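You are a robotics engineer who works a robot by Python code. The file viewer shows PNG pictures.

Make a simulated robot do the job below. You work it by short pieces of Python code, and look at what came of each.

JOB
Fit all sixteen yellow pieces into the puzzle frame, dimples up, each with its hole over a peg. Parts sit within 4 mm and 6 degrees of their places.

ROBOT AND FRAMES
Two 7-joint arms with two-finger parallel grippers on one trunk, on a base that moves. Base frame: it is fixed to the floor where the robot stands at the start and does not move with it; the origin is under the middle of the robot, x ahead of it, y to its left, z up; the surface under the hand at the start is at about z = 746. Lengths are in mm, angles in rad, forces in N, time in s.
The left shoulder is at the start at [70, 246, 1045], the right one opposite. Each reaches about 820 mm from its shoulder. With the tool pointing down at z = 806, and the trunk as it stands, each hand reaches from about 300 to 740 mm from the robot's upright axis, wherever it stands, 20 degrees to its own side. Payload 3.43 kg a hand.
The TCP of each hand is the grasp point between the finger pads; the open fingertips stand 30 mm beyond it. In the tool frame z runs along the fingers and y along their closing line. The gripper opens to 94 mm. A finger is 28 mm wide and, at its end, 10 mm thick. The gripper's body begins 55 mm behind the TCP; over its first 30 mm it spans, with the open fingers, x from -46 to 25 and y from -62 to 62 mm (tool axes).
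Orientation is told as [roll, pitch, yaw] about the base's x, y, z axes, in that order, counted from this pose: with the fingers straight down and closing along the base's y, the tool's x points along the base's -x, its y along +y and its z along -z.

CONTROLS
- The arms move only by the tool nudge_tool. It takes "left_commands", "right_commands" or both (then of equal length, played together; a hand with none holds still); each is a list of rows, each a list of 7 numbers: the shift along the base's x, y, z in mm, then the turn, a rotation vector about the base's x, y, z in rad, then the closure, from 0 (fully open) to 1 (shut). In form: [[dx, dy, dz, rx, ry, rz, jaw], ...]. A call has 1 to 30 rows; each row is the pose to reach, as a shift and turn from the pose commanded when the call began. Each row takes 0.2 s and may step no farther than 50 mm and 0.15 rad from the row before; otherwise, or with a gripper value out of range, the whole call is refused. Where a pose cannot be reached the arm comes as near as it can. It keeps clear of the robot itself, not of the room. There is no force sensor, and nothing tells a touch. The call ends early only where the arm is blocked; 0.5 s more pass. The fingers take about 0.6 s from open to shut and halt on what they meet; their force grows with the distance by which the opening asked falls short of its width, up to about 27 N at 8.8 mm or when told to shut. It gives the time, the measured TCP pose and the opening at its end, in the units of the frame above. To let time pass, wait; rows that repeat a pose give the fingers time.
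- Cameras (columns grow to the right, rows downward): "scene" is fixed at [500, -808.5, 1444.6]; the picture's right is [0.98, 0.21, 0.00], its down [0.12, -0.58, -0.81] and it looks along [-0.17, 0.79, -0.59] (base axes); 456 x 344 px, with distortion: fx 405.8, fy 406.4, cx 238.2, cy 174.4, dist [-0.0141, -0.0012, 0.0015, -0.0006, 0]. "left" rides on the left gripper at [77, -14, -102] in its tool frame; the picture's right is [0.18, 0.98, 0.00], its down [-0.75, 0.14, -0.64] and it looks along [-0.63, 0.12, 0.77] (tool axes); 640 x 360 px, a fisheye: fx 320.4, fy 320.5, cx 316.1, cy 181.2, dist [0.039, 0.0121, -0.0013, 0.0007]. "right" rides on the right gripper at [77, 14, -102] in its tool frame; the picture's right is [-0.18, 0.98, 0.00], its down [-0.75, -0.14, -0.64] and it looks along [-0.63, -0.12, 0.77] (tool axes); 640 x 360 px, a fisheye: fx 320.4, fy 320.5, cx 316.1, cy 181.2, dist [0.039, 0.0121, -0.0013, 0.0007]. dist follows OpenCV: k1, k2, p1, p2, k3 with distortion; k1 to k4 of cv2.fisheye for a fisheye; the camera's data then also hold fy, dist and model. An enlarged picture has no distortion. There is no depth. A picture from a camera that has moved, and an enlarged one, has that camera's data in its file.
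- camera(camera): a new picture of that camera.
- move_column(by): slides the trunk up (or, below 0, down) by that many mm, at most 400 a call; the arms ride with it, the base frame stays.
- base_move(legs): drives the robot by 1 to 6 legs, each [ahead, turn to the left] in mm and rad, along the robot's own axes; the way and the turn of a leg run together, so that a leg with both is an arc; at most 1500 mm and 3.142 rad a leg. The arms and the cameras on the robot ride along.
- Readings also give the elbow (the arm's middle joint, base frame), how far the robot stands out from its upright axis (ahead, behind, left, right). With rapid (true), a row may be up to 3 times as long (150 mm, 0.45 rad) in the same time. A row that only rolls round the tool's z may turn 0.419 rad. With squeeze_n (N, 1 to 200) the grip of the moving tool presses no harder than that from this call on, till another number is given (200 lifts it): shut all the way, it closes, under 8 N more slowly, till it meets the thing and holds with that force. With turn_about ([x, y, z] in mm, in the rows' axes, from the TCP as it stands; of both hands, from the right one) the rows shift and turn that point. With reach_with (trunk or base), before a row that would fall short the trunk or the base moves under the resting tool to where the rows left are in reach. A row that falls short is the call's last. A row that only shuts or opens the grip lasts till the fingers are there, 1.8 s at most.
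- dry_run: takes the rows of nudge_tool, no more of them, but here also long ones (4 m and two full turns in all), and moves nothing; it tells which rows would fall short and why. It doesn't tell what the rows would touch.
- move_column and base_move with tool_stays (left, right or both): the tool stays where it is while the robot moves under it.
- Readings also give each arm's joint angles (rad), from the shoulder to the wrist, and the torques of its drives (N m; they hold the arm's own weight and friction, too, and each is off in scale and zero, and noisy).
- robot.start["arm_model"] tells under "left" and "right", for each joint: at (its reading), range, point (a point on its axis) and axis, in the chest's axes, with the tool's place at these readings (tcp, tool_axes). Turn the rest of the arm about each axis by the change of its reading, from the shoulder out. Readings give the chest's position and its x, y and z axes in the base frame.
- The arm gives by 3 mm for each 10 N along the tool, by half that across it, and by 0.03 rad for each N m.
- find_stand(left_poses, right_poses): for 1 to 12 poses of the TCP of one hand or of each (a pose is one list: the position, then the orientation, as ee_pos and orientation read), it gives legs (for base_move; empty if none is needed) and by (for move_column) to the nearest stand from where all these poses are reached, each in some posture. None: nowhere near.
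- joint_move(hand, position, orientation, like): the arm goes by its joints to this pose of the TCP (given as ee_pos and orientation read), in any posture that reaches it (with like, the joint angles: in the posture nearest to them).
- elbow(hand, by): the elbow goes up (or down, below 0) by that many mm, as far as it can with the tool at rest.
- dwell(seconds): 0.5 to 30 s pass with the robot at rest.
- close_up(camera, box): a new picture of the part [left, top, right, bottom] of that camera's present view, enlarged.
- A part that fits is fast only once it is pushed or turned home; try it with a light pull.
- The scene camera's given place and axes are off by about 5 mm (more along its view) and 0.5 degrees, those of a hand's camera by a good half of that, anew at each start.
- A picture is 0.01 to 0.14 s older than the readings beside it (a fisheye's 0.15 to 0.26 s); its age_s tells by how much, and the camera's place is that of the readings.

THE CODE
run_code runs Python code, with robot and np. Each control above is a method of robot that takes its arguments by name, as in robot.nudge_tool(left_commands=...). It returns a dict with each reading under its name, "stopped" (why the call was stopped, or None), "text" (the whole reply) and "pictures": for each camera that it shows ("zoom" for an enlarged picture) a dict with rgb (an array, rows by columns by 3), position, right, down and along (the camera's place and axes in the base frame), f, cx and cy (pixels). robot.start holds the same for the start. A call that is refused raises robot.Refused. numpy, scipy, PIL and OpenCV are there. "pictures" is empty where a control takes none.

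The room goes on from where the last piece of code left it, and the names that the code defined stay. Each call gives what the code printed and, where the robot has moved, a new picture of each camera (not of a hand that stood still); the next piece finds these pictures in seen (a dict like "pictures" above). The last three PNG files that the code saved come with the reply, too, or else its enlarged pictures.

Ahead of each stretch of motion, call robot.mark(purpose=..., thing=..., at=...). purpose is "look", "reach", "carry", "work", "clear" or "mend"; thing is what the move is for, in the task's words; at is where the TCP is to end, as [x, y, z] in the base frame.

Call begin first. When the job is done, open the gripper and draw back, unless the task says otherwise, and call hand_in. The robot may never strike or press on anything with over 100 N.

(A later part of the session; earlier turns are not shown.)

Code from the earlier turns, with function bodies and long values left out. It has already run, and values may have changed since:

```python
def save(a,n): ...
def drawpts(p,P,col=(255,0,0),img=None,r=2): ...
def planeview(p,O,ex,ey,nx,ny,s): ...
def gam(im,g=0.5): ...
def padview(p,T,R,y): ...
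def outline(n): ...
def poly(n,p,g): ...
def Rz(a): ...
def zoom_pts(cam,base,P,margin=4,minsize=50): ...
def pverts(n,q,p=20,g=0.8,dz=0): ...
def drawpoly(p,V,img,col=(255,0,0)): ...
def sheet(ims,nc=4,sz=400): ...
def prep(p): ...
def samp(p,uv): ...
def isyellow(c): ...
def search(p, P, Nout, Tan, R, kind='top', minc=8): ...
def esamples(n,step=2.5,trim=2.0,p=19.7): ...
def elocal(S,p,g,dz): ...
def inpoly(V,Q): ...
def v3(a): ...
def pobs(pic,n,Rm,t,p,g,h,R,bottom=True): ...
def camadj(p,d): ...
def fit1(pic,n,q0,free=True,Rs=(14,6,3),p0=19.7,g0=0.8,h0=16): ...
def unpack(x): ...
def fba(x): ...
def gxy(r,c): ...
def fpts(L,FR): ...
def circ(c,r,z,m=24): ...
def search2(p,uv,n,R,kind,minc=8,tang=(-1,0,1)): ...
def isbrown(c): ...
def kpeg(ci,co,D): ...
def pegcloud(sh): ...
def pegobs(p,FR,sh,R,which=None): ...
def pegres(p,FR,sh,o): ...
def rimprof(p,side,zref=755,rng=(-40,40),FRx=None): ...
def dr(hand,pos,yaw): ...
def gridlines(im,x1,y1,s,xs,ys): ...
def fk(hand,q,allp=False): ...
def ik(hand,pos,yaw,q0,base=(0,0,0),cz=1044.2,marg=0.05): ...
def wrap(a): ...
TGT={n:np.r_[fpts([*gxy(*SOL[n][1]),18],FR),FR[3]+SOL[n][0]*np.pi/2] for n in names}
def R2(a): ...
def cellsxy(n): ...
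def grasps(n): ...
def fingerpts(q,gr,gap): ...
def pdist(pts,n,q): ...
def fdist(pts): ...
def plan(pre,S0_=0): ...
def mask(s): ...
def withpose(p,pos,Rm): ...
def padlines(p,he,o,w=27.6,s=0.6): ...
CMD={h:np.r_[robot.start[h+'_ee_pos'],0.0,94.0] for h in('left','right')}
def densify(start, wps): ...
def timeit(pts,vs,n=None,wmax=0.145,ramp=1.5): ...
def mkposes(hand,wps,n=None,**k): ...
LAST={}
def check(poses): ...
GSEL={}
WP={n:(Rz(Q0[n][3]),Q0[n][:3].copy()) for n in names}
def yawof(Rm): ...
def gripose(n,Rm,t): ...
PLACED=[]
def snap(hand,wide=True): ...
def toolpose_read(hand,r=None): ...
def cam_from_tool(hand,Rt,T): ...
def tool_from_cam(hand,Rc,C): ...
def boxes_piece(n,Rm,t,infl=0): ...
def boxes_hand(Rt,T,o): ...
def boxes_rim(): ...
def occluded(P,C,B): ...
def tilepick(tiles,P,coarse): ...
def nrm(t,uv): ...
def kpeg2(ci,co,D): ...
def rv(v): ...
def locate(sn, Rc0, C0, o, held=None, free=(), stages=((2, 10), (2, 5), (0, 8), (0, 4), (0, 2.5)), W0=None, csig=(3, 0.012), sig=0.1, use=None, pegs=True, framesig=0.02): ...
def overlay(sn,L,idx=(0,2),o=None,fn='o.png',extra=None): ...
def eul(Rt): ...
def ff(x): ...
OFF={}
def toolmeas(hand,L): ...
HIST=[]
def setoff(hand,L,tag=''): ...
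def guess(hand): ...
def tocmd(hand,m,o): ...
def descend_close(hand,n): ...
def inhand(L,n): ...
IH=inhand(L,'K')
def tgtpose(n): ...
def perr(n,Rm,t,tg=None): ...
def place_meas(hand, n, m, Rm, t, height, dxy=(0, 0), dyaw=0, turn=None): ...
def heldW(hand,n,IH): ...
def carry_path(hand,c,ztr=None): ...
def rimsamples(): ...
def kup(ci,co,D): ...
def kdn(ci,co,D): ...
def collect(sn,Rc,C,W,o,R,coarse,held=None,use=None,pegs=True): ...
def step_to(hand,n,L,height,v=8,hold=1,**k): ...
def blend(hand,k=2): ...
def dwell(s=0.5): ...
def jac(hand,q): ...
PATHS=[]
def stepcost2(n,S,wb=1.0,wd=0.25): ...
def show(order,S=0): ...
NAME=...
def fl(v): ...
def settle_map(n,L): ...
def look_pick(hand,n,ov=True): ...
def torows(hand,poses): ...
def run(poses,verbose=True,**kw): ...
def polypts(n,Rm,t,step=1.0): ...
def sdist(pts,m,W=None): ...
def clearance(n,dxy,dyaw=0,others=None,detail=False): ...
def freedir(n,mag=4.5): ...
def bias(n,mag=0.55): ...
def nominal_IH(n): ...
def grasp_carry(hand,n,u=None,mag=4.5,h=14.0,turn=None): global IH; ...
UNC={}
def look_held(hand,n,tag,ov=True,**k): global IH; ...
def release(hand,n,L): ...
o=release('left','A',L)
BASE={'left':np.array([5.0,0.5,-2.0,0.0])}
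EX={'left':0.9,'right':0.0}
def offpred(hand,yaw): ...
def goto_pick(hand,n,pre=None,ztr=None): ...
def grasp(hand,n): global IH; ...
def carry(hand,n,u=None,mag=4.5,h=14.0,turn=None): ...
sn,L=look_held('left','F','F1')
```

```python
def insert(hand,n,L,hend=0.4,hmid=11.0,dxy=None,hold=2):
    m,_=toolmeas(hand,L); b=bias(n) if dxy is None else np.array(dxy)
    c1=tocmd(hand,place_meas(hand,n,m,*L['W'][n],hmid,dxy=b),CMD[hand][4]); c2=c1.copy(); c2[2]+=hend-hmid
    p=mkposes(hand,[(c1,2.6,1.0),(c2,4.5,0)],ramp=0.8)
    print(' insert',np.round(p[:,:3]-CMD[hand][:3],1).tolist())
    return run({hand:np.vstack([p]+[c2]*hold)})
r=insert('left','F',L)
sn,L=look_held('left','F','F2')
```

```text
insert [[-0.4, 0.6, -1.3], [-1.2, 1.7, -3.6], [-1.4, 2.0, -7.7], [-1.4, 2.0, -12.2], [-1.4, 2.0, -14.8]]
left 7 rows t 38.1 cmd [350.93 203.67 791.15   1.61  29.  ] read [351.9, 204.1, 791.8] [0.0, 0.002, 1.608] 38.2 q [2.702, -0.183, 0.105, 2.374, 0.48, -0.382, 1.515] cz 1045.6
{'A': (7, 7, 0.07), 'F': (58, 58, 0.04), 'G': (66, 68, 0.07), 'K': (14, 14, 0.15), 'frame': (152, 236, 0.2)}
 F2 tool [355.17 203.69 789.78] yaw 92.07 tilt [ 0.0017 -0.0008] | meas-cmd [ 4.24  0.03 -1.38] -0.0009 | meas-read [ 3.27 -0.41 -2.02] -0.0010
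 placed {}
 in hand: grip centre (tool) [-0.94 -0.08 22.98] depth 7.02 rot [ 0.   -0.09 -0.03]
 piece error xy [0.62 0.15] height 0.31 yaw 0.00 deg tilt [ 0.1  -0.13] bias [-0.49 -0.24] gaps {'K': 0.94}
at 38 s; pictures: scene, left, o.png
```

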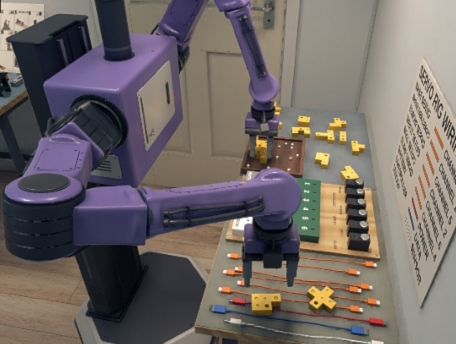

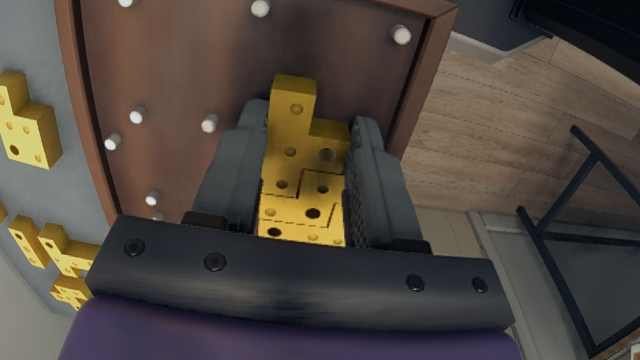

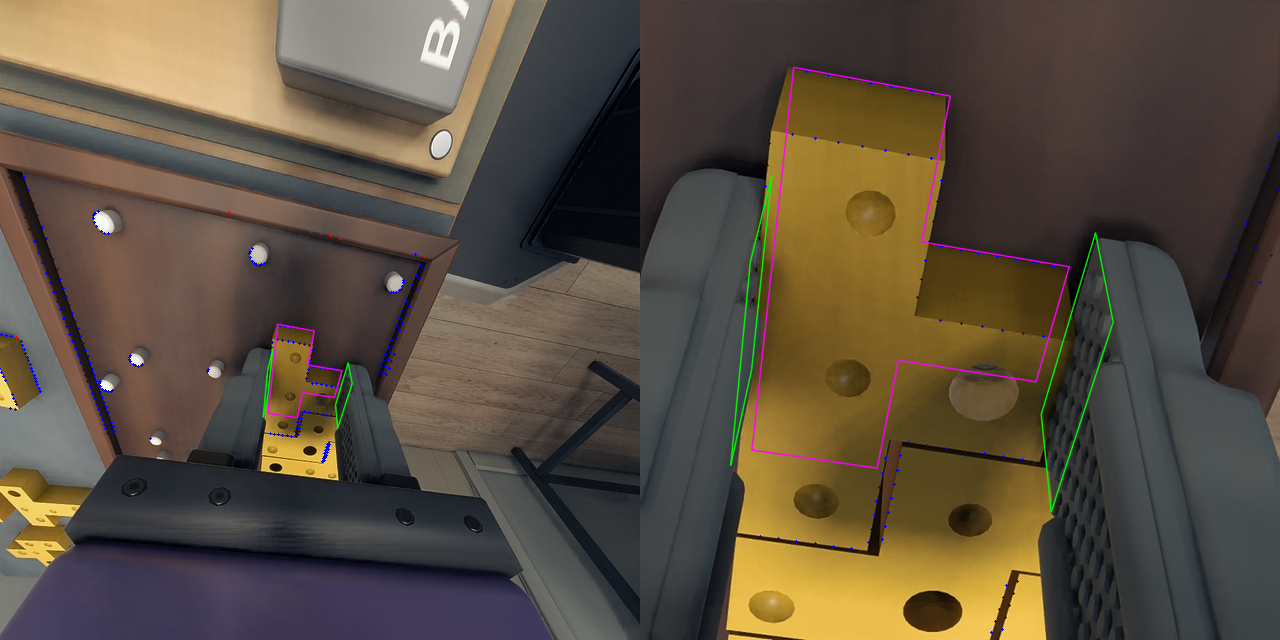

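```python
def simq(hand,q0,start,poses,q1=None,sub=2):
    q=np.array(q0,float); Q=[q.copy()]; prev=start[:4]; Wt=np.diag([1,1,1,1,1,1.])
    for p in poses:
        d=(p[:4]-prev)/sub; prev=p[:4]
        for _ in range(sub):
            if np.abs(d).max()>1e-9:
                dx=np.r_[Rz(-HEAD)@d[:3],0,0,d[3]]; J=jac(hand,q); dq=np.linalg.pinv(J)@dx; dq=np.linalg.pinv(jac(hand,q+dq/2))@dx
                q=q+dq
            Q.append(q.copy())
    Q=np.array(Q)
    if q1 is not None:
        s=np.r_[0,np.cumsum(np.linalg.norm(np.diff(Q,axis=0),axis=1))]; e=q1-Q[-1]
        if s[-1]>0.3: Q=Q+np.outer(s/s[-1],e)
        return Q,e
    return Q
HEAD=0.0
for P in PATHS:
    if 'Q' not in P: P['Q'],P['e']=simq(P['hand'],P['q0'],P['start'],P['poses'],P['q1'])
    print(P['nh'],HIST[P['nh']]['tag'] if P['nh']<len(HIST) else '',len(P['poses']),'dq',np.round(1000*(P['Q'][-1]-P['Q'][0])),'last',np.round(1000*(P['Q'][-1]-P['Q'][max(0,len(P['Q'])-9)])),'nullerr',np.round(1000*P['e']))
for h in HIST: print(h['tag'],np.round(h['m']-h['cmd'][:4],4),np.round(h['tilt'],4),np.round(h['rd']-h['cmd'][:4],3))
```

```text
11 K7 3 dq [-1. -1.  2. -2. -1. -1. -0.] last [-1. -1.  2. -2. -1. -1. -0.] nullerr [ 1.  0. -1. -2. -3. -2. -2.]
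13 Apick 16 dq [ -895.   648.  -307. -1849.   -29. -1064.   163.] last [-32.   3.   8. -17.   4.  14.  -6.] nullerr [  7.  -1.  11.  11. -27.  19.   0.]
14 A1 6 dq [-46.   4.  11. -19.   5.  28. -12.] last [-24.   2.   6. -11.   3.  13.  -6.] nullerr [ 4. -1.  1.  5. -5.  1. -4.]
14 A1 18 dq [ 1018.  -389.   203.  1892.  -662.  1042. -1251.] last [-40.  -4.  10. -13.  -4.  31.  -1.] nullerr [  1. -15.  -4.   3.  43.   1. -39.]
15 A2 5 dq [-21.  -9.  17.  -7.   6.  14.  10.] last [-16.  -7.  13.  -6.   5.  11.   8.] nullerr [-0.  4. -3. -2. -4.  2. -3.]
16 A3 5 dq [-41.  -0.   2.  -5.  -9.  41.  -8.] last [-30.  -0.   1.  -4.  -7.  30.  -6.] nullerr [-1. -3.  3.  0.  2. -1.  8.]
17 Fpick 1 dq [0. 0. 0. 0. 0. 0. 0.] last [0. 0. 0. 0. 0. 0. 0.] nullerr [0. 0. 0. 4. 0. 4. 0.]
17 Fpick 17 dq [-513. -196. -208. -995.  716. -667. 1408.] last [-39.   4.   1. -15.   1.  28.  -4.] nullerr [ -6.   6.   0. -12.   3.  -9.  -0.]
18 F1 6 dq [-41.   5.   4. -10.  -2.  38. -17.] last [-21.   3.   2.  -5.  -1.  19.  -8.] nullerr [  6.   0.   3.  15.  -5.  21. -11.]
18 F1 18 dq [ 595.  -76.  403.  936. -191.  482. 1618.] last [-31.  23.  -1.   5.  -8.  44. -25.] nullerr [ -21.  386.   82.    3. -753.  262.  472.]
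19 F2 7 dq [-57.  10.  -6.  -4. -10.  61. -30.] last [-29.   3.  -1.  -5.  -4.  27. -11.] nullerr [-4.  2. -2. -3.  0.  2. -3.]
K0 [ 2.3756 -0.6374 -1.5697  0.0006] [-0.0019 -0.0004] [ 0.287 -1.314  1.743  0.003]
O0 [ 2.0803 -0.1619 -2.381  -0.0025] [-0.0023  0.0026] [-0.205 -0.14   0.1   -0.001]
K1 [ 1.6099 -1.3289 -0.3208 -0.0008] [-0.0012 -0.0021] [-0.794 -1.341  1.331  0.001]
K2 [ 2.3995 -1.4028 -2.4695 -0.0032] [ 0.0005 -0.004 ] [-2.099 -2.331 -0.718 -0.001]
K3 [ 2.0958 -1.6722 -2.0699 -0.0072] [0.0014 0.0008] [-1.432 -2.935  0.392  0.   ]
K3b [ 2.1185 -1.7013 -2.081  -0.0071] [0.0015 0.0009] [-1.432 -2.935  0.392  0.   ]
K4 [ 1.8038 -1.3515 -0.8692 -0.0024] [0.0019 0.0003] [-0.544 -2.212 -0.033 -0.002]
K4b [ 1.8038 -1.3511 -0.8674 -0.0024] [0.0019 0.0003] [-0.544 -2.212 -0.033 -0.002]
K5 [ 1.4847 -0.6781  0.171  -0.0011] [0.001 0.001] [-0.968 -0.913 -0.646  0.   ]
K5b [ 1.3607 -0.7199 -2.0025 -0.001 ] [0.0009 0.0005] [-0.968 -0.913 -0.546  0.   ]
K6 [ 0.7311  0.0092 -1.6094  0.0031] [0.0015 0.0001] [-1.574 -0.246 -0.164  0.004]
K7 [ 0.5225  0.6048 -1.4834 -0.0024] [0.0018 0.0021] [-1.287 -0.099  1.729 -0.002]
K8 [ 4.0604  0.6588 -2.4415 -0.002 ] [-0.004   0.0042] [0. 0. 0. 0.]
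Apick [ 4.108   0.3766 -2.0506 -0.0004] [0.0055 0.0024] [1.372 1.198 0.243 0.   ]
A1 [ 4.5185  1.6333 -1.6976 -0.0023] [0.0027 0.0016] [ 0.994 -1.146  1.8    0.   ]
A2 [ 5.0692  1.9047 -1.8389 -0.0046] [0.0039 0.0014] [ 1.698  1.303  1.466 -0.004]
A3 [ 5.0391  1.0833 -2.0146  0.001 ] [0.0043 0.002 ] [ 1.702 -0.231  0.785  0.004]
Fpick [ 4.7002  0.4098 -2.1706 -0.0003] [-0.002  0.004] [2.272 0.037 0.843 0.002]
F1 [ 3.1289 -0.2842 -1.2754 -0.0003] [0.0023 0.0004] [-0.695 -0.032  1.7    0.002]
F2 [ 4.2445  0.0289 -1.377  -0.0009] [ 0.0017 -0.0008] [0.975 0.434 0.648 0.   ]
at 38 s; pictures: none, as the robot has not moved
```

```python
r=run({'left':step_to('left','F',L,0.35,v=4,hold=2,dxy=bias('F'))})
sn,L=look_held('left','F','F3',ov=False); save(np.zeros((8,8,3),np.uint8),'n.png')
```

```text
step [-1.114 -0.392  0.045 -0.   ]
left 3 rows t 38.8 cmd [349.81 203.27 791.2    1.61  29.  ] read [351.2, 202.9, 792.3] [0.001, 0.0, 1.611] 38.2 q [2.705, -0.185, 0.106, 2.377, 0.48, -0.382, 1.517] cz 1045.5
{'A': (7, 7, 0.07), 'F': (56, 58, 0.04), 'G': (66, 67, 0.07), 'K': (13, 13, 0.12), 'frame': (149, 238, 0.2)}
 F3 tool [354.58 203.53 789.77] yaw 92.10 tilt [ 0.0008 -0.0004] | meas-cmd [ 4.77  0.25 -1.43] -0.0004 | meas-read [ 3.38  0.63 -2.53] -0.0035
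 placed {}
 in hand: grip centre (tool) [-0.93 -0.09 22.96] depth 7.04 rot [ 0.01 -0.08 -0.02]
 piece error xy [ 0.07 -0.03] height 0.31 yaw 0.02 deg tilt [ 0.04 -0.1 ] bias [-0.49 -0.24] gaps {'K': 1.1}
at 39 s; pictures: scene, n.png
```

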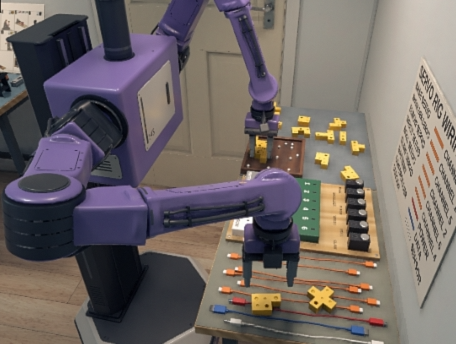

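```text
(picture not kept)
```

```python
BASE['left']=np.array([4.6,0.6,-1.8,0.0]); EX['left']=0.6
o=release('left','F',L)
r=goto_pick('left','L',o)
sn,L,ok=look_pick('left','L'); print(GSEL['L'])
```

```text
left 28 rows t 45.3 cmd [349.73 524.39 799.16  -1.52  48.  ] read [351.9, 525.7, 799.4] [0.002, -0.004, -1.513] 47.8 q [2.81, 0.607, -0.63, 1.951, -0.267, -0.689, -1.78] cz 1045.5
{'B': (85, 99, 0.23), 'I': (32, 34, 0.05), 'L': (94, 107, 0.09), 'M': (60, 73, 0.05), 'N': (21, 23, 0.17)}
 Lpick tool [355.53 526.64 797.73] yaw -87.02 tilt [ 0.0013 -0.0049] | meas-cmd [ 5.8   2.25 -1.43] -0.0024 | meas-read [ 3.63  0.94 -1.67] -0.0058
 piece moved [ 0.04  0.08 -0.  ] -0.04
{'k': 3, 'c': array([ 30., -26.]), 'w': 39.0, 'ov': 17.5, 'off': 22.000000000000004, 'u': 26.0, 'offy': 10.0, 'pick': 0, 'place': 136, 'y1': -1.5163489609504444, 'y2': 1.6075493090597934, 'cost': 0.5651949135005119, 'drop': False}
at 45 s; pictures: scene, left, o.png
```

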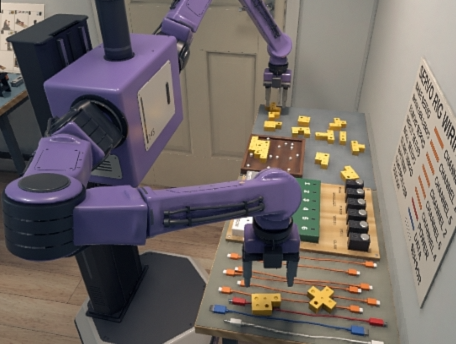

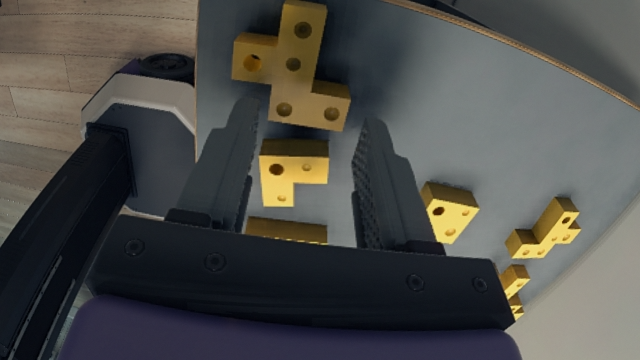

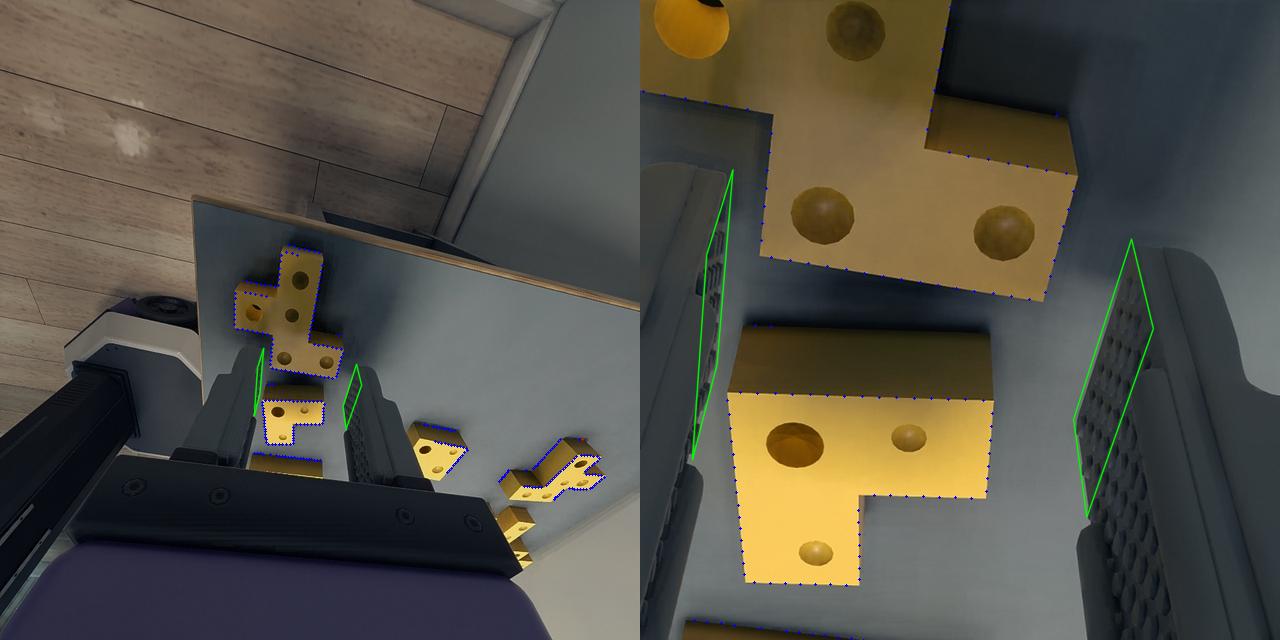

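```python
grasp('left','L'); r=carry('left','L')
sn,L=look_held('left','L','L1')
```

```text
grip 37.8 of 39.0
 free side 45 clearance 4.1
left 29 rows t 52.9 cmd [369.33 301.   805.8    1.61  29.  ] read [369.5, 299.9, 806.2] [0.001, 0.0, 1.606] 37.8 q [2.641, -0.218, -0.257, 2.307, 0.852, -0.567, 0.974] cz 1046.6
{'A': (83, 83, 0.11), 'C': (18, 18, 0.1), 'E': (85, 85, 0.08), 'F': (72, 72, 0.16), 'G': (45, 45, 0.09), 'J': (34, 34, 0.06), 'K': (72, 72, 0.12), 'L': (91, 92, 0.06), 'N': (15, 15, 0.19), 'frame': (197, 256, 0.14)}
 L1 tool [374.35 301.09 803.98] yaw 91.94 tilt [0.0019 0.0003] | meas-cmd [ 5.02  0.1  -1.82] -0.0029 | meas-read [ 4.85  1.19 -2.22] -0.0013
 placed {'K': (-0.18, 0.03, -0.12), 'A': (-0.63, -0.28, 0.36), 'F': (-0.37, -0.17, 0.02)}
 in hand: grip centre (tool) [ 0.72 -0.06 22.  ] depth 8.00 rot [0.21 0.1  0.36]
 piece error xy [3.09 3.02] height 15.54 yaw -0.53 deg tilt [-0.1   0.12] bias [-0.25  0.49] gaps {'K': 4.07, 'A': 4.07}
at 53 s; pictures: scene, left, o.png
```

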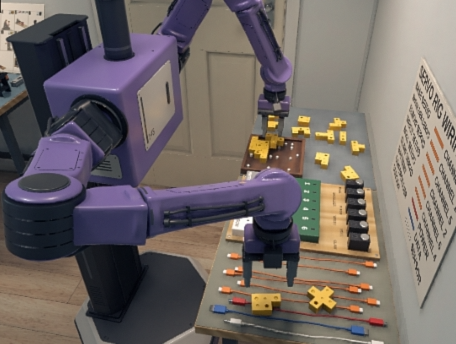

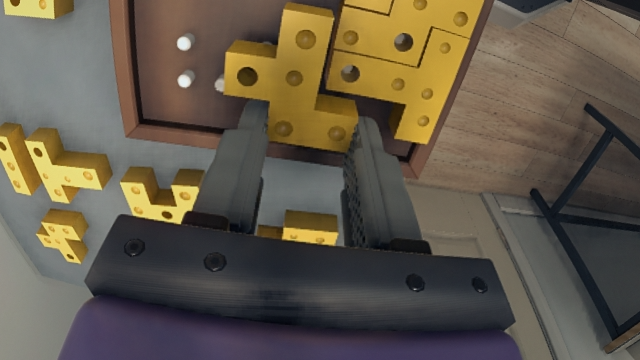

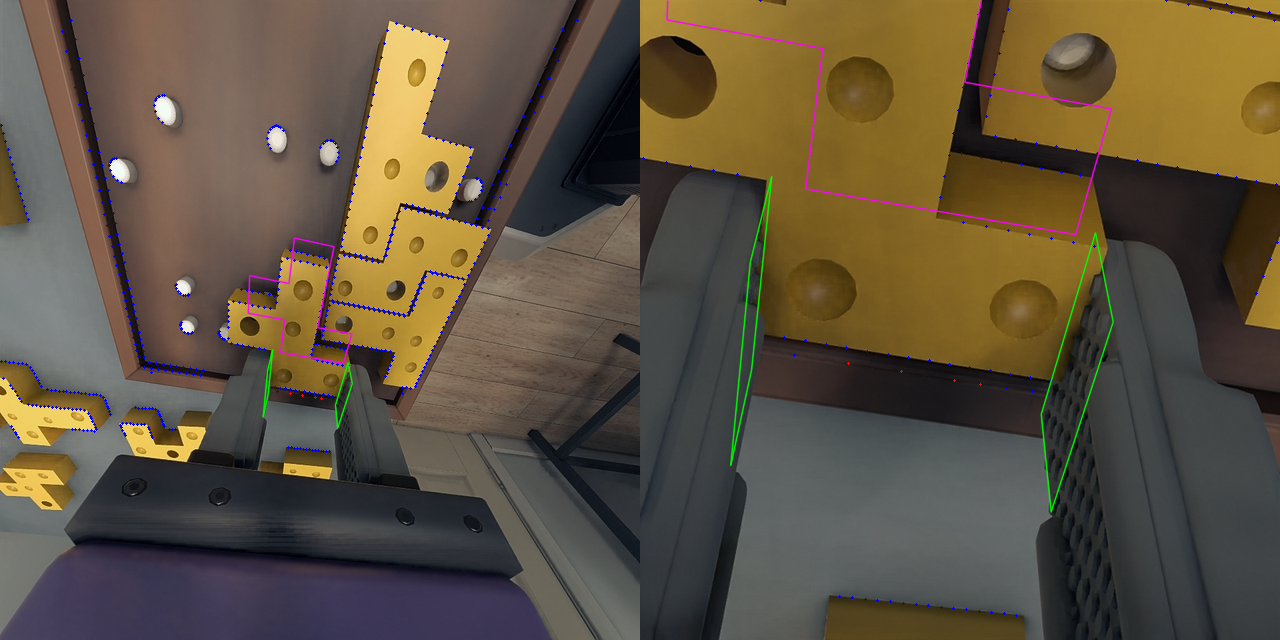

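```python
r=insert('left','L',L)
sn,L=look_held('left','L','L2')
```

```text
insert [[-0.6, -0.4, -0.7], [-2.0, -1.5, -2.5], [-3.4, -2.5, -4.6], [-3.5, -2.6, -9.0], [-3.5, -2.6, -13.4], [-3.5, -2.6, -15.1]]
left 8 rows t 54.6 cmd [365.78 298.37 790.66   1.62  29.  ] read [368.7, 297.9, 792.2] [0.001, 0.001, 1.615] 37.8 q [2.604, -0.195, -0.239, 2.311, 0.862, -0.506, 0.949] cz 1046.6
{'A': (69, 69, 0.13), 'C': (7, 7, 0.42), 'E': (49, 49, 0.12), 'F': (72, 72, 0.12), 'G': (31, 31, 0.12), 'J': (14, 14, 0.08), 'K': (64, 65, 0.1), 'L': (85, 85, 0.05), 'frame': (205, 287, 0.16)}
 L2 tool [371.09 297.92 789.46] yaw 92.46 tilt [0.002 0.   ] | meas-cmd [ 5.31 -0.44 -1.19] -0.0031 | meas-read [ 2.39  0.02 -2.74] -0.0013
 placed {'K': (-0.21, 0.01, -0.09), 'A': (-0.63, -0.32, 0.39), 'F': (-0.39, -0.19, 0.02)}
 in hand: grip centre (tool) [ 0.71 -0.07 22.02] depth 7.98 rot [0.28 0.05 0.37]
 piece error xy [ 0.06 -0.01] height 1.00 yaw -0.02 deg tilt [-0.17  0.05] bias [-0.25  0.49] gaps {'K': 1.23, 'A': 1.04, 'F': 1.86}
at 55 s; pictures: scene, left, o.png
```

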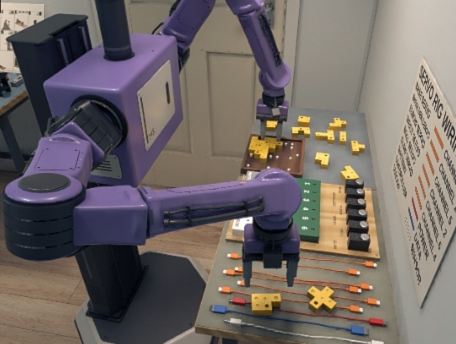

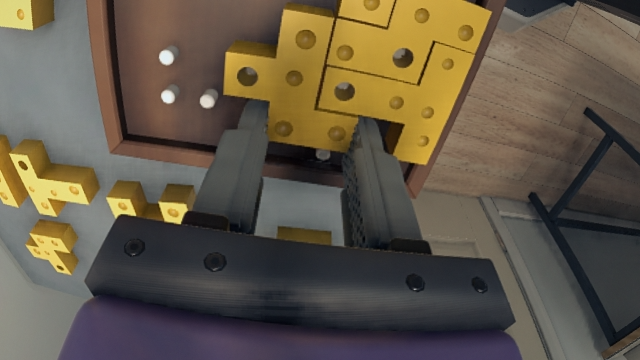

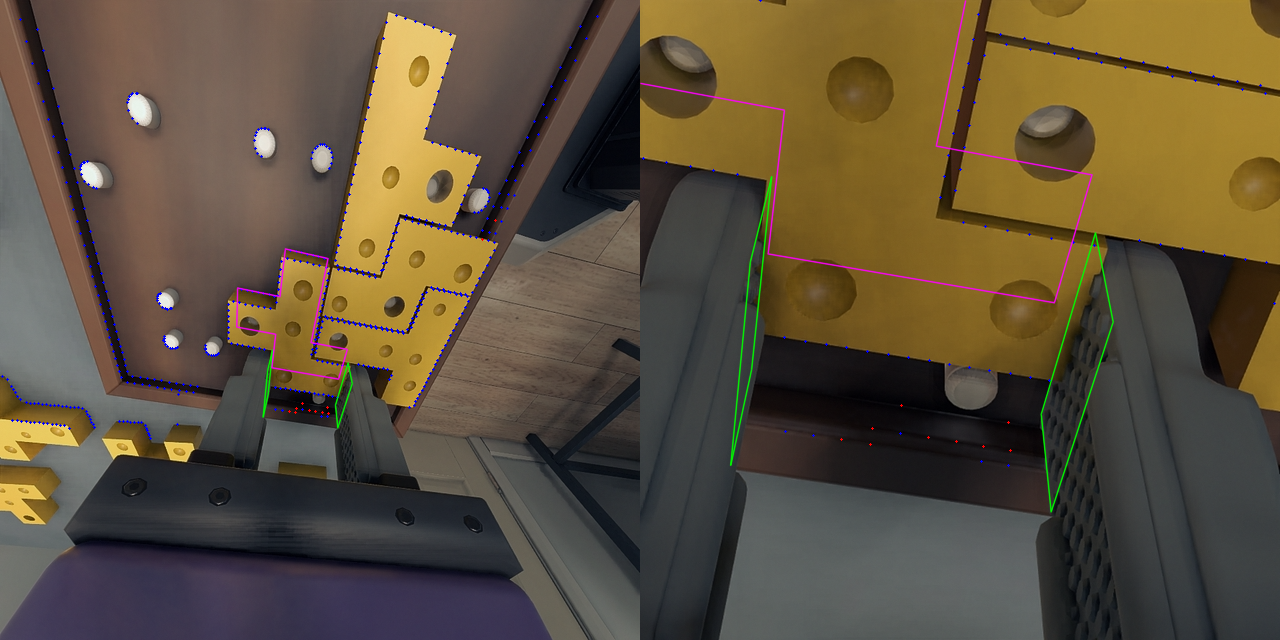

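```python
BASE['left']=np.array([4.9,0.7,-1.7,0.0]); EX['left']=0.7
o=release('left','L',L)
r=goto_pick('left','B',o)
sn,L,ok=look_pick('left','B'); print(GSEL['B'])
```

```text
left 16 rows t 58.8 cmd [582.77 475.34 799.06   0.14  68.  ] read [582.4, 475.3, 798.6] [0.003, 0.004, 0.136] 67.4 q [2.091, 0.349, -0.232, 1.093, 0.346, -1.136, 0.009] cz 1046.6
{'B': (102, 108, 0.1), 'C': (74, 77, 0.06), 'D': (103, 103, 0.06), 'E': (115, 120, 0.07), 'I': (45, 48, 0.11), 'J': (32, 37, 0.11)}
 Bpick tool [586.07 474.76 797.19] yaw 7.83 tilt [0.0053 0.002 ] | meas-cmd [ 3.3  -0.58 -1.87] -0.0018 | meas-read [ 3.67 -0.54 -1.41] 0.0007
 piece moved [ 0.13  0.08 -0.  ] -0.04
{'k': 0, 'c': array([  6., -20.]), 'w': 59.0, 'ov': 17.5, 'off': 6.0, 'u': 6.0, 'offy': 4.0, 'pick': 0, 'place': 40960, 'y1': 0.13856752731495536, 'y2': 0.03675298226489687, 'cost': 0.2017660254789926, 'drop': False}
at 59 s; pictures: scene, left, o.png
```

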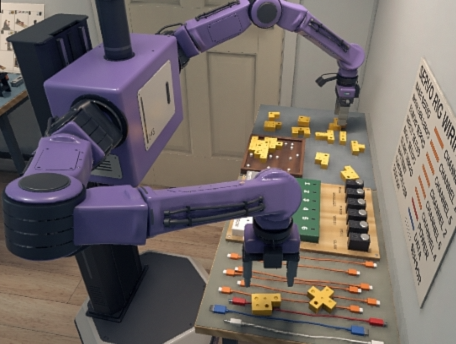

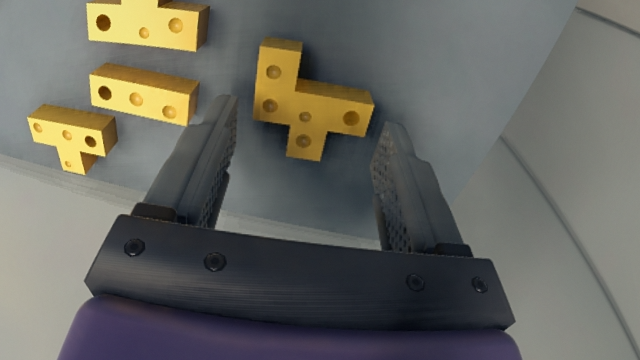

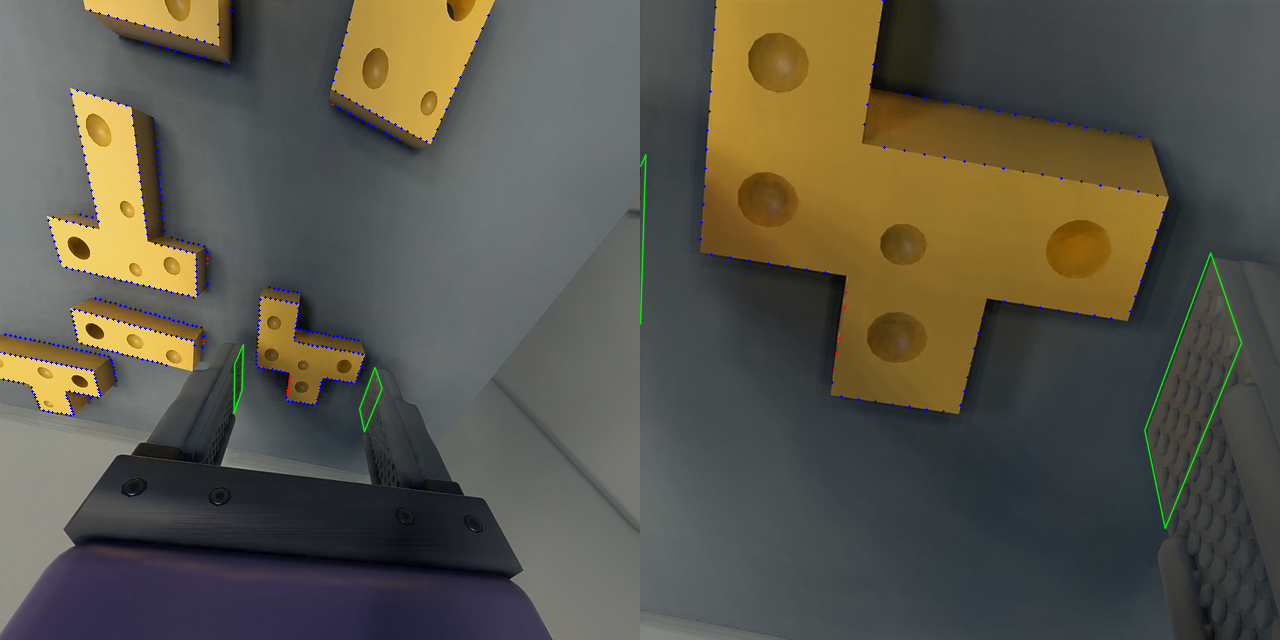

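```python
DEPTH=6.0
grasp('left','B'); r=carry('left','B')
sn,L=look_held('left','B','B1')
```

```text
grip 57.9 of 59.0
 free side 315 clearance 4.0
left 15 rows t 63.5 cmd [389.9  187.62 806.2    0.04  49.  ] read [390.9, 189.5, 807.4] [0.002, 0.001, 0.042] 57.9 q [2.683, -0.182, 0.124, 2.234, 0.379, -0.508, 0.136] cz 1044.8
{'A': (88, 88, 0.13), 'B': (85, 93, 0.08), 'F': (70, 72, 0.11), 'J': (87, 87, 0.1), 'K': (72, 72, 0.23), 'L': (67, 67, 0.15), 'N': (68, 74, 0.12), 'frame': (220, 316, 0.2)}
 B1 tool [393.66 189.56 804.7 ] yaw 2.30 tilt [ 0.0025 -0.001 ] | meas-cmd [ 3.75  1.93 -1.5 ] 0.0034 | meas-read [ 2.76  0.06 -2.7 ] -0.0019
 placed {'K': (-0.09, -0.04, -0.08), 'A': (-0.56, -0.33, 0.38), 'F': (-0.27, -0.24, 0.02), 'L': (0.19, 0.15, -0.04)}
 in hand: grip centre (tool) [ 0.02 -0.09 24.26] depth 5.74 rot [ 0.05 -0.08  0.08]
 piece error xy [ 2.7  -2.33] height 13.92 yaw 0.11 deg tilt [-0.14 -0.1 ] bias [-0.21 -0.51] gaps {'F': 3.22}
at 64 s; pictures: scene, left, o.png
```

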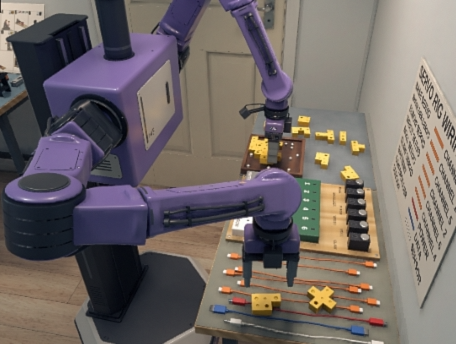

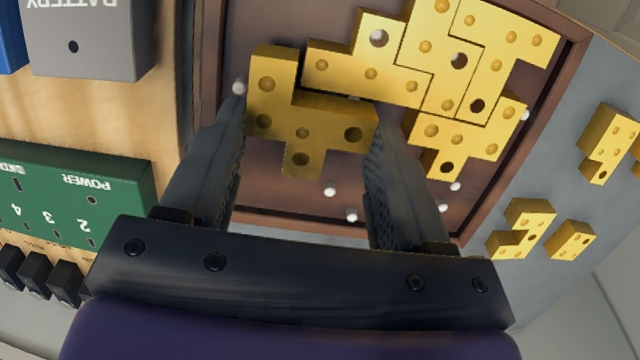

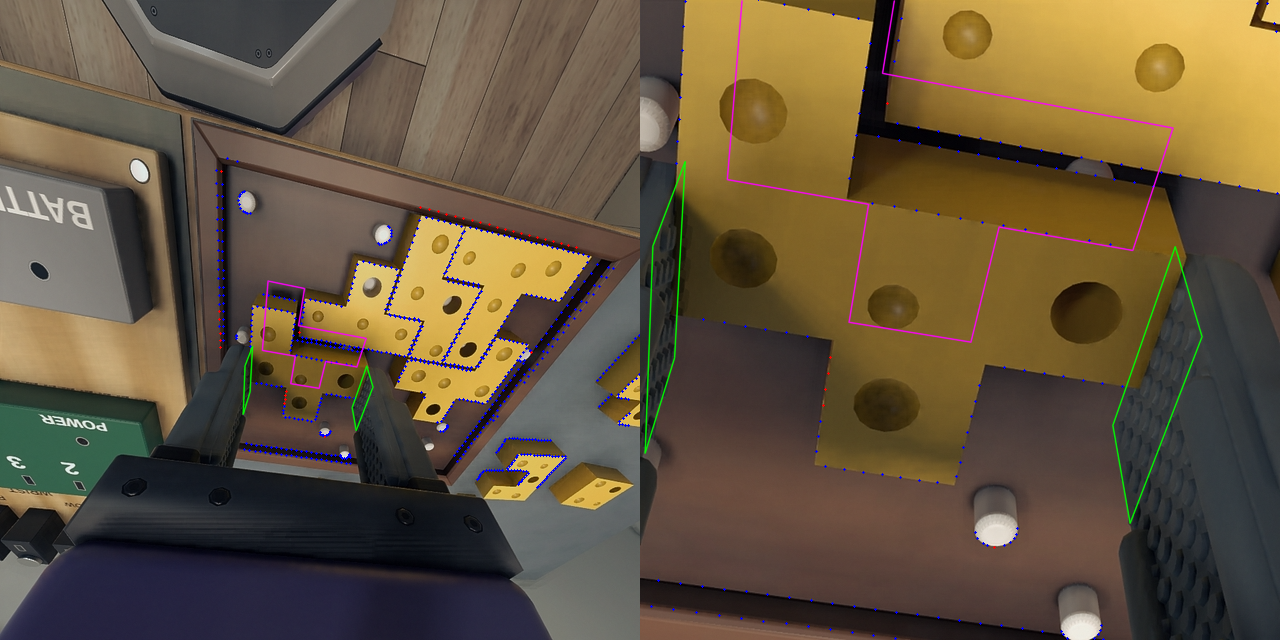

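```python
r=insert('left','B',L,dxy=(-0.4,-0.5))
sn,L=look_held('left','B','B2')
```

```text
insert [[-0.9, 0.5, -0.9], [-2.7, 1.6, -2.6], [-3.1, 1.8, -6.6], [-3.1, 1.8, -11.1], [-3.1, 1.8, -13.5]]
left 7 rows t 65.0 cmd [386.81 189.44 792.68   0.03  49.  ] read [388.8, 191.7, 793.7] [0.003, -0.002, 0.033] 57.9 q [2.639, -0.18, 0.12, 2.234, 0.365, -0.459, 0.112] cz 1044.8
{'A': (88, 88, 0.12), 'B': (78, 78, 0.07), 'F': (63, 63, 0.1), 'J': (72, 72, 0.08), 'K': (72, 72, 0.2), 'L': (60, 60, 0.12), 'N': (35, 49, 0.16), 'frame': (160, 261, 0.21)}
 B2 tool [391.   190.93 791.07] yaw 1.82 tilt [ 0.0049 -0.0001] | meas-cmd [ 4.19  1.49 -1.61] -0.0031 | meas-read [ 2.2  -0.77 -2.63] -0.0012
 placed {'K': (-0.04, -0.04, -0.1), 'A': (-0.51, -0.34, 0.4), 'F': (-0.23, -0.25, 0.01), 'L': (0.23, 0.15, -0.04)}
 in hand: grip centre (tool) [ 0.05 -0.09 24.2 ] depth 5.80 rot [ 0.09 -0.05  0.1 ]
 piece error xy [-0.08 -0.81] height 0.35 yaw -0.39 deg tilt [-0.05 -0.2 ] bias [-0.21 -0.51] gaps {'F': 1.09}
at 65 s; pictures: scene, left, o.png
```

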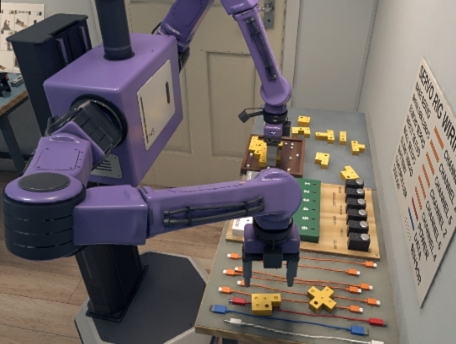

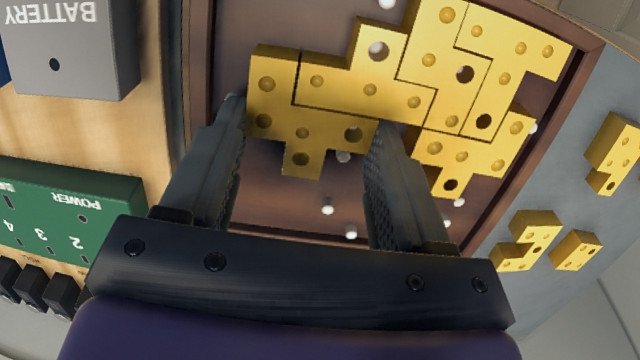

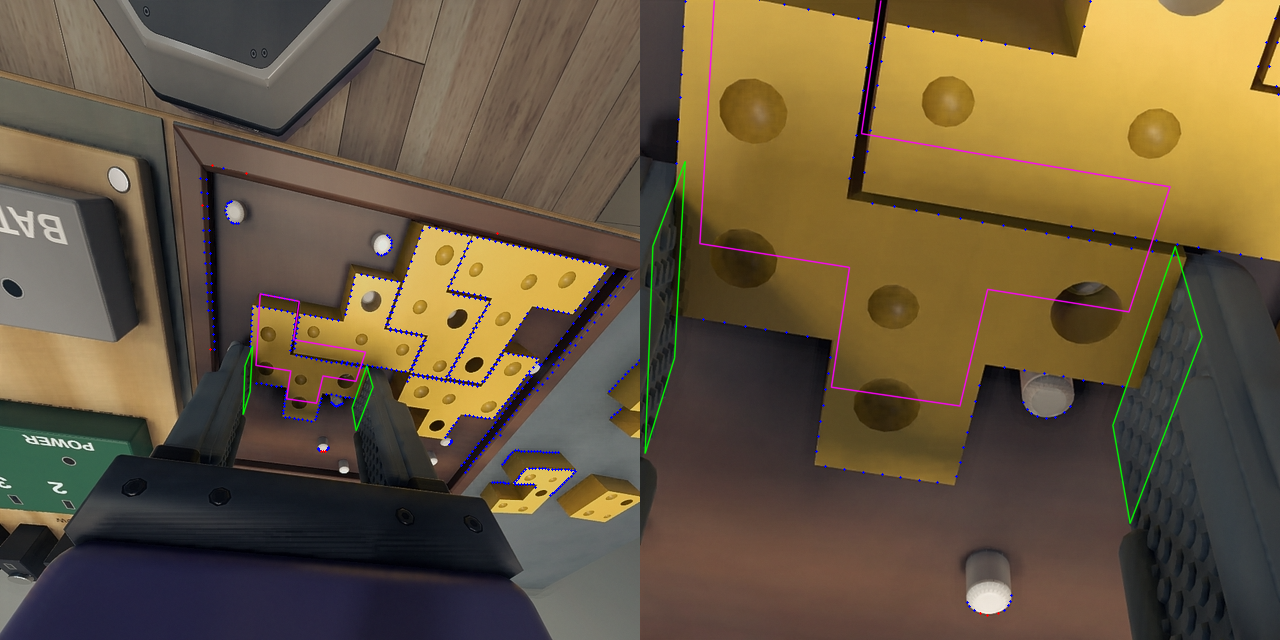

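```python
o=release('left','B',L)
r=goto_pick('left','C',o)
sn,L,ok=look_pick('left','C'); print(GSEL['C'])
def pickgaps(n,gap=4.5):
    fp=fingerpts(np.r_[WP[n][1],yawof(WP[n][0])],GSEL[n],gap); return {m:round(sdist(fp,m).min(),1) for m in WP if m!=n and sdist(fp,m).min()<10}
print(pickgaps('C'))
```

```text
left 17 rows t 69.2 cmd [594.87 389.56 799.56   1.59  28.  ] read [595.1, 389.3, 800.5] [0.003, -0.005, 1.596] 27.8 q [2.068, -0.007, -0.454, 1.211, 0.792, -1.129, 1.386] cz 1044.3
{'C': (67, 67, 0.25), 'D': (72, 72, 0.09), 'E': (94, 95, 0.08), 'G': (35, 39, 0.07), 'I': (48, 48, 0.05), 'J': (125, 125, 0.05), 'N': (73, 75, 0.13), 'frame': (16, 46, 0.39)}
 Cpick tool [599.17 389.3  798.32] yaw 91.34 tilt [ 0.0047 -0.005 ] | meas-cmd [ 4.3  -0.26 -1.23] -0.0001 | meas-read [ 4.07 -0.   -2.18] -0.0018
 piece moved [0.07 0.   0.  ] -0.03
{'k': 1, 'c': array([ 0., 26.]), 'w': 19.0, 'ov': 28.0, 'off': 6.0, 'u': 26.0, 'offy': 1.2246467991473533e-15, 'pick': 0, 'place': 16, 'y1': 1.5942923499789066, 'y2': -1.5340433445299997, 'cost': 0.22841678472544533, 'drop': False}
{'E': 6.3}
at 69 s; pictures: scene, left, o.png
```

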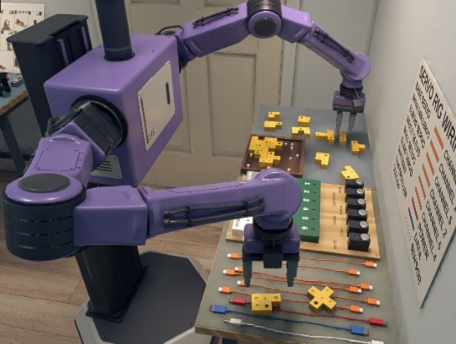

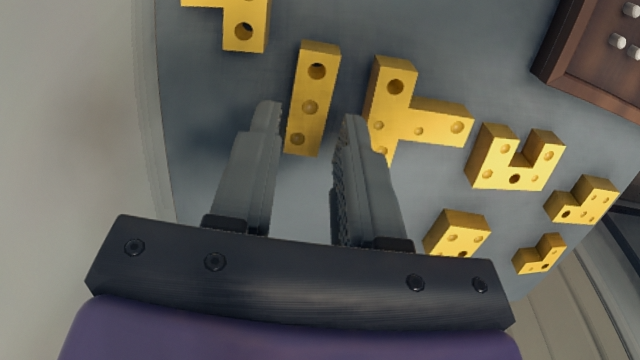

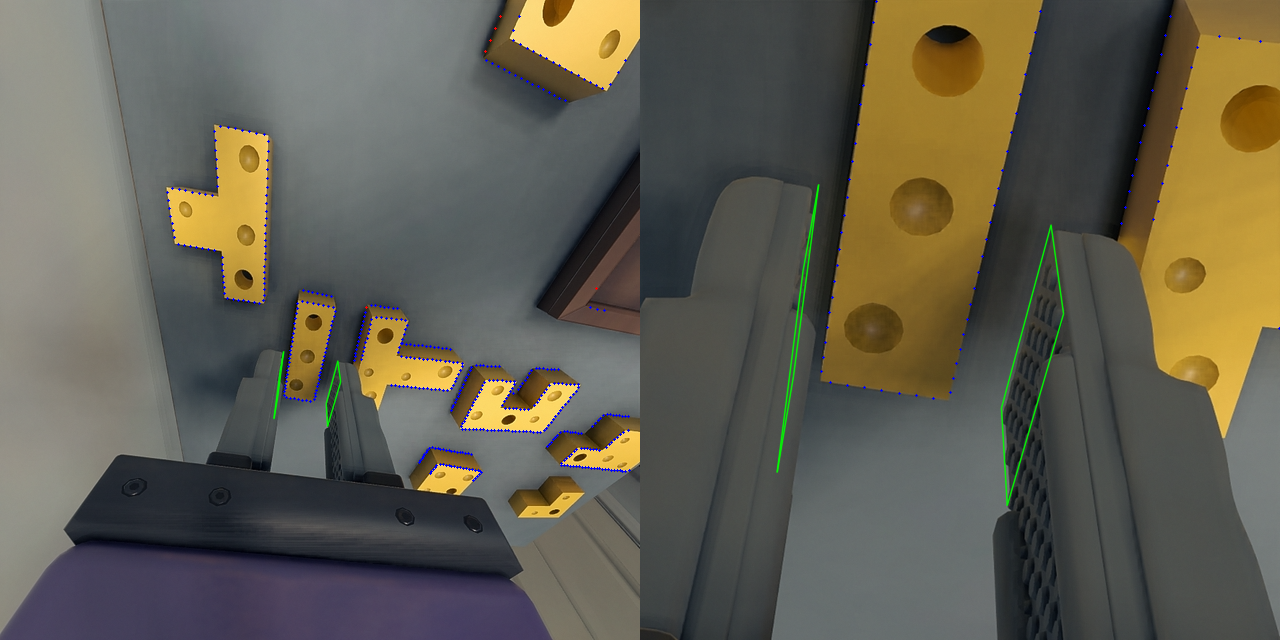

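```python
DEPTH=6.2
grasp('left','C'); r=carry('left','C')
sn,L=look_held('left','C','C1')
```

```text
grip 18.5 of 19.0
 free side 225 clearance 4.0
left 29 rows t 76.7 cmd [316.86 178.49 806.    -1.53   9.  ] read [317.6, 179.3, 806.7] [0.002, -0.001, -1.529] 18.3 q [2.773, 0.017, 0.267, 2.487, -0.272, -0.368, -0.843] cz 1045.5
{'A': (88, 88, 0.09), 'B': (68, 68, 0.11), 'C': (34, 35, 0.06), 'F': (68, 68, 0.07), 'G': (55, 55, 0.07), 'K': (72, 72, 0.1), 'L': (86, 86, 0.08), 'frame': (233, 287, 0.21)}
 C1 tool [320.83 179.9  804.07] yaw -87.75 tilt [ 0.0052 -0.0011] | meas-cmd [ 3.97  1.41 -1.93] 0.0024 | meas-read [ 3.23  0.6  -2.63] -0.0026
 placed {'K': (-0.02, -0.03, -0.16), 'A': (-0.46, -0.39, 0.37), 'F': (-0.21, -0.23, -0.01), 'L': (0.23, 0.04, -0.1), 'B': (0.16, -0.77, -0.37)}
 in hand: grip centre (tool) [-0.99 -0.1  22.37] depth 7.63 rot [ 0.09  0.18 -0.02]
 piece error xy [-4.35 -4.52] height 15.20 yaw 0.16 deg tilt [-0.2  -0.12] bias [-0.48 -0.26] gaps {}
at 77 s; pictures: scene, left, o.png
```

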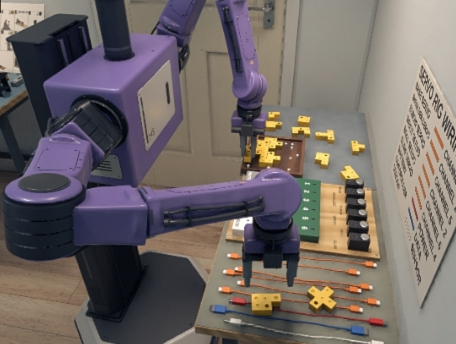

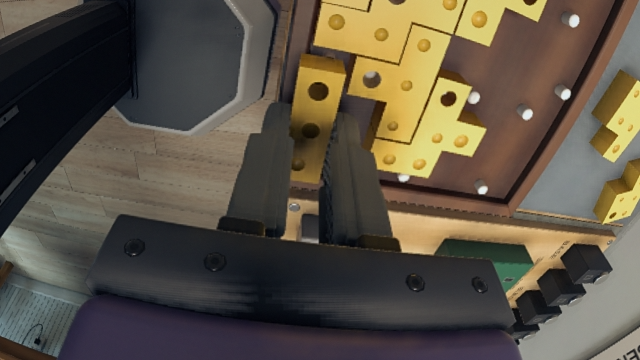

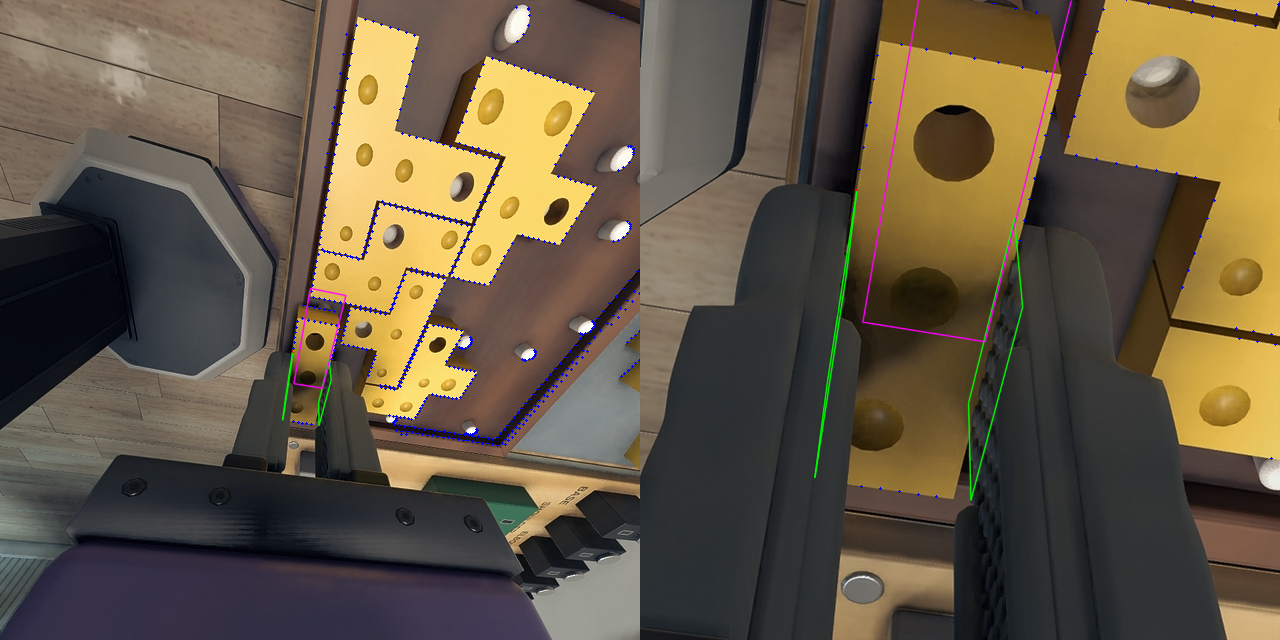

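```python
r=insert('left','C',L,dxy=(-0.45,-0.4))
sn,L=look_held('left','C','C2')
```

```text
insert [[0.7, 0.8, -0.8], [2.1, 2.3, -2.3], [3.6, 3.8, -3.9], [3.9, 4.1, -8.1], [3.9, 4.1, -12.6], [3.9, 4.1, -14.8]]
left 8 rows t 78.5 cmd [320.74 182.61 791.2   -1.54   9.  ] read [322.6, 183.6, 792.1] [0.004, 0.0, -1.537] 18.3 q [2.712, 0.0, 0.244, 2.464, -0.304, -0.318, -0.866] cz 1045.5
{'A': (88, 88, 0.1), 'B': (62, 62, 0.1), 'C': (25, 28, 0.03), 'F': (53, 53, 0.05), 'G': (38, 38, 0.05), 'K': (72, 72, 0.1), 'L': (86, 86, 0.11), 'frame': (223, 290, 0.21)}
 C2 tool [324.64 184.02 790.09] yaw -88.22 tilt [ 0.0048 -0.0003] | meas-cmd [ 3.89  1.41 -1.1 ] -0.0028 | meas-read [ 2.04  0.42 -2.01] -0.0028
 placed {'K': (0.02, -0.07, -0.17), 'A': (-0.43, -0.41, 0.37), 'F': (-0.17, -0.26, -0.0), 'L': (0.27, 0.01, -0.09), 'B': (0.19, -0.78, -0.38)}
 in hand: grip centre (tool) [-0.98 -0.09 22.36] depth 7.64 rot [ 0.2   0.16 -0.01]
 piece error xy [-0.55 -0.36] height 1.25 yaw -0.32 deg tilt [-0.07 -0.15] bias [-0.48 -0.26] gaps {'K': 1.31, 'F': 1.22}
at 79 s; pictures: scene, left, o.png
```

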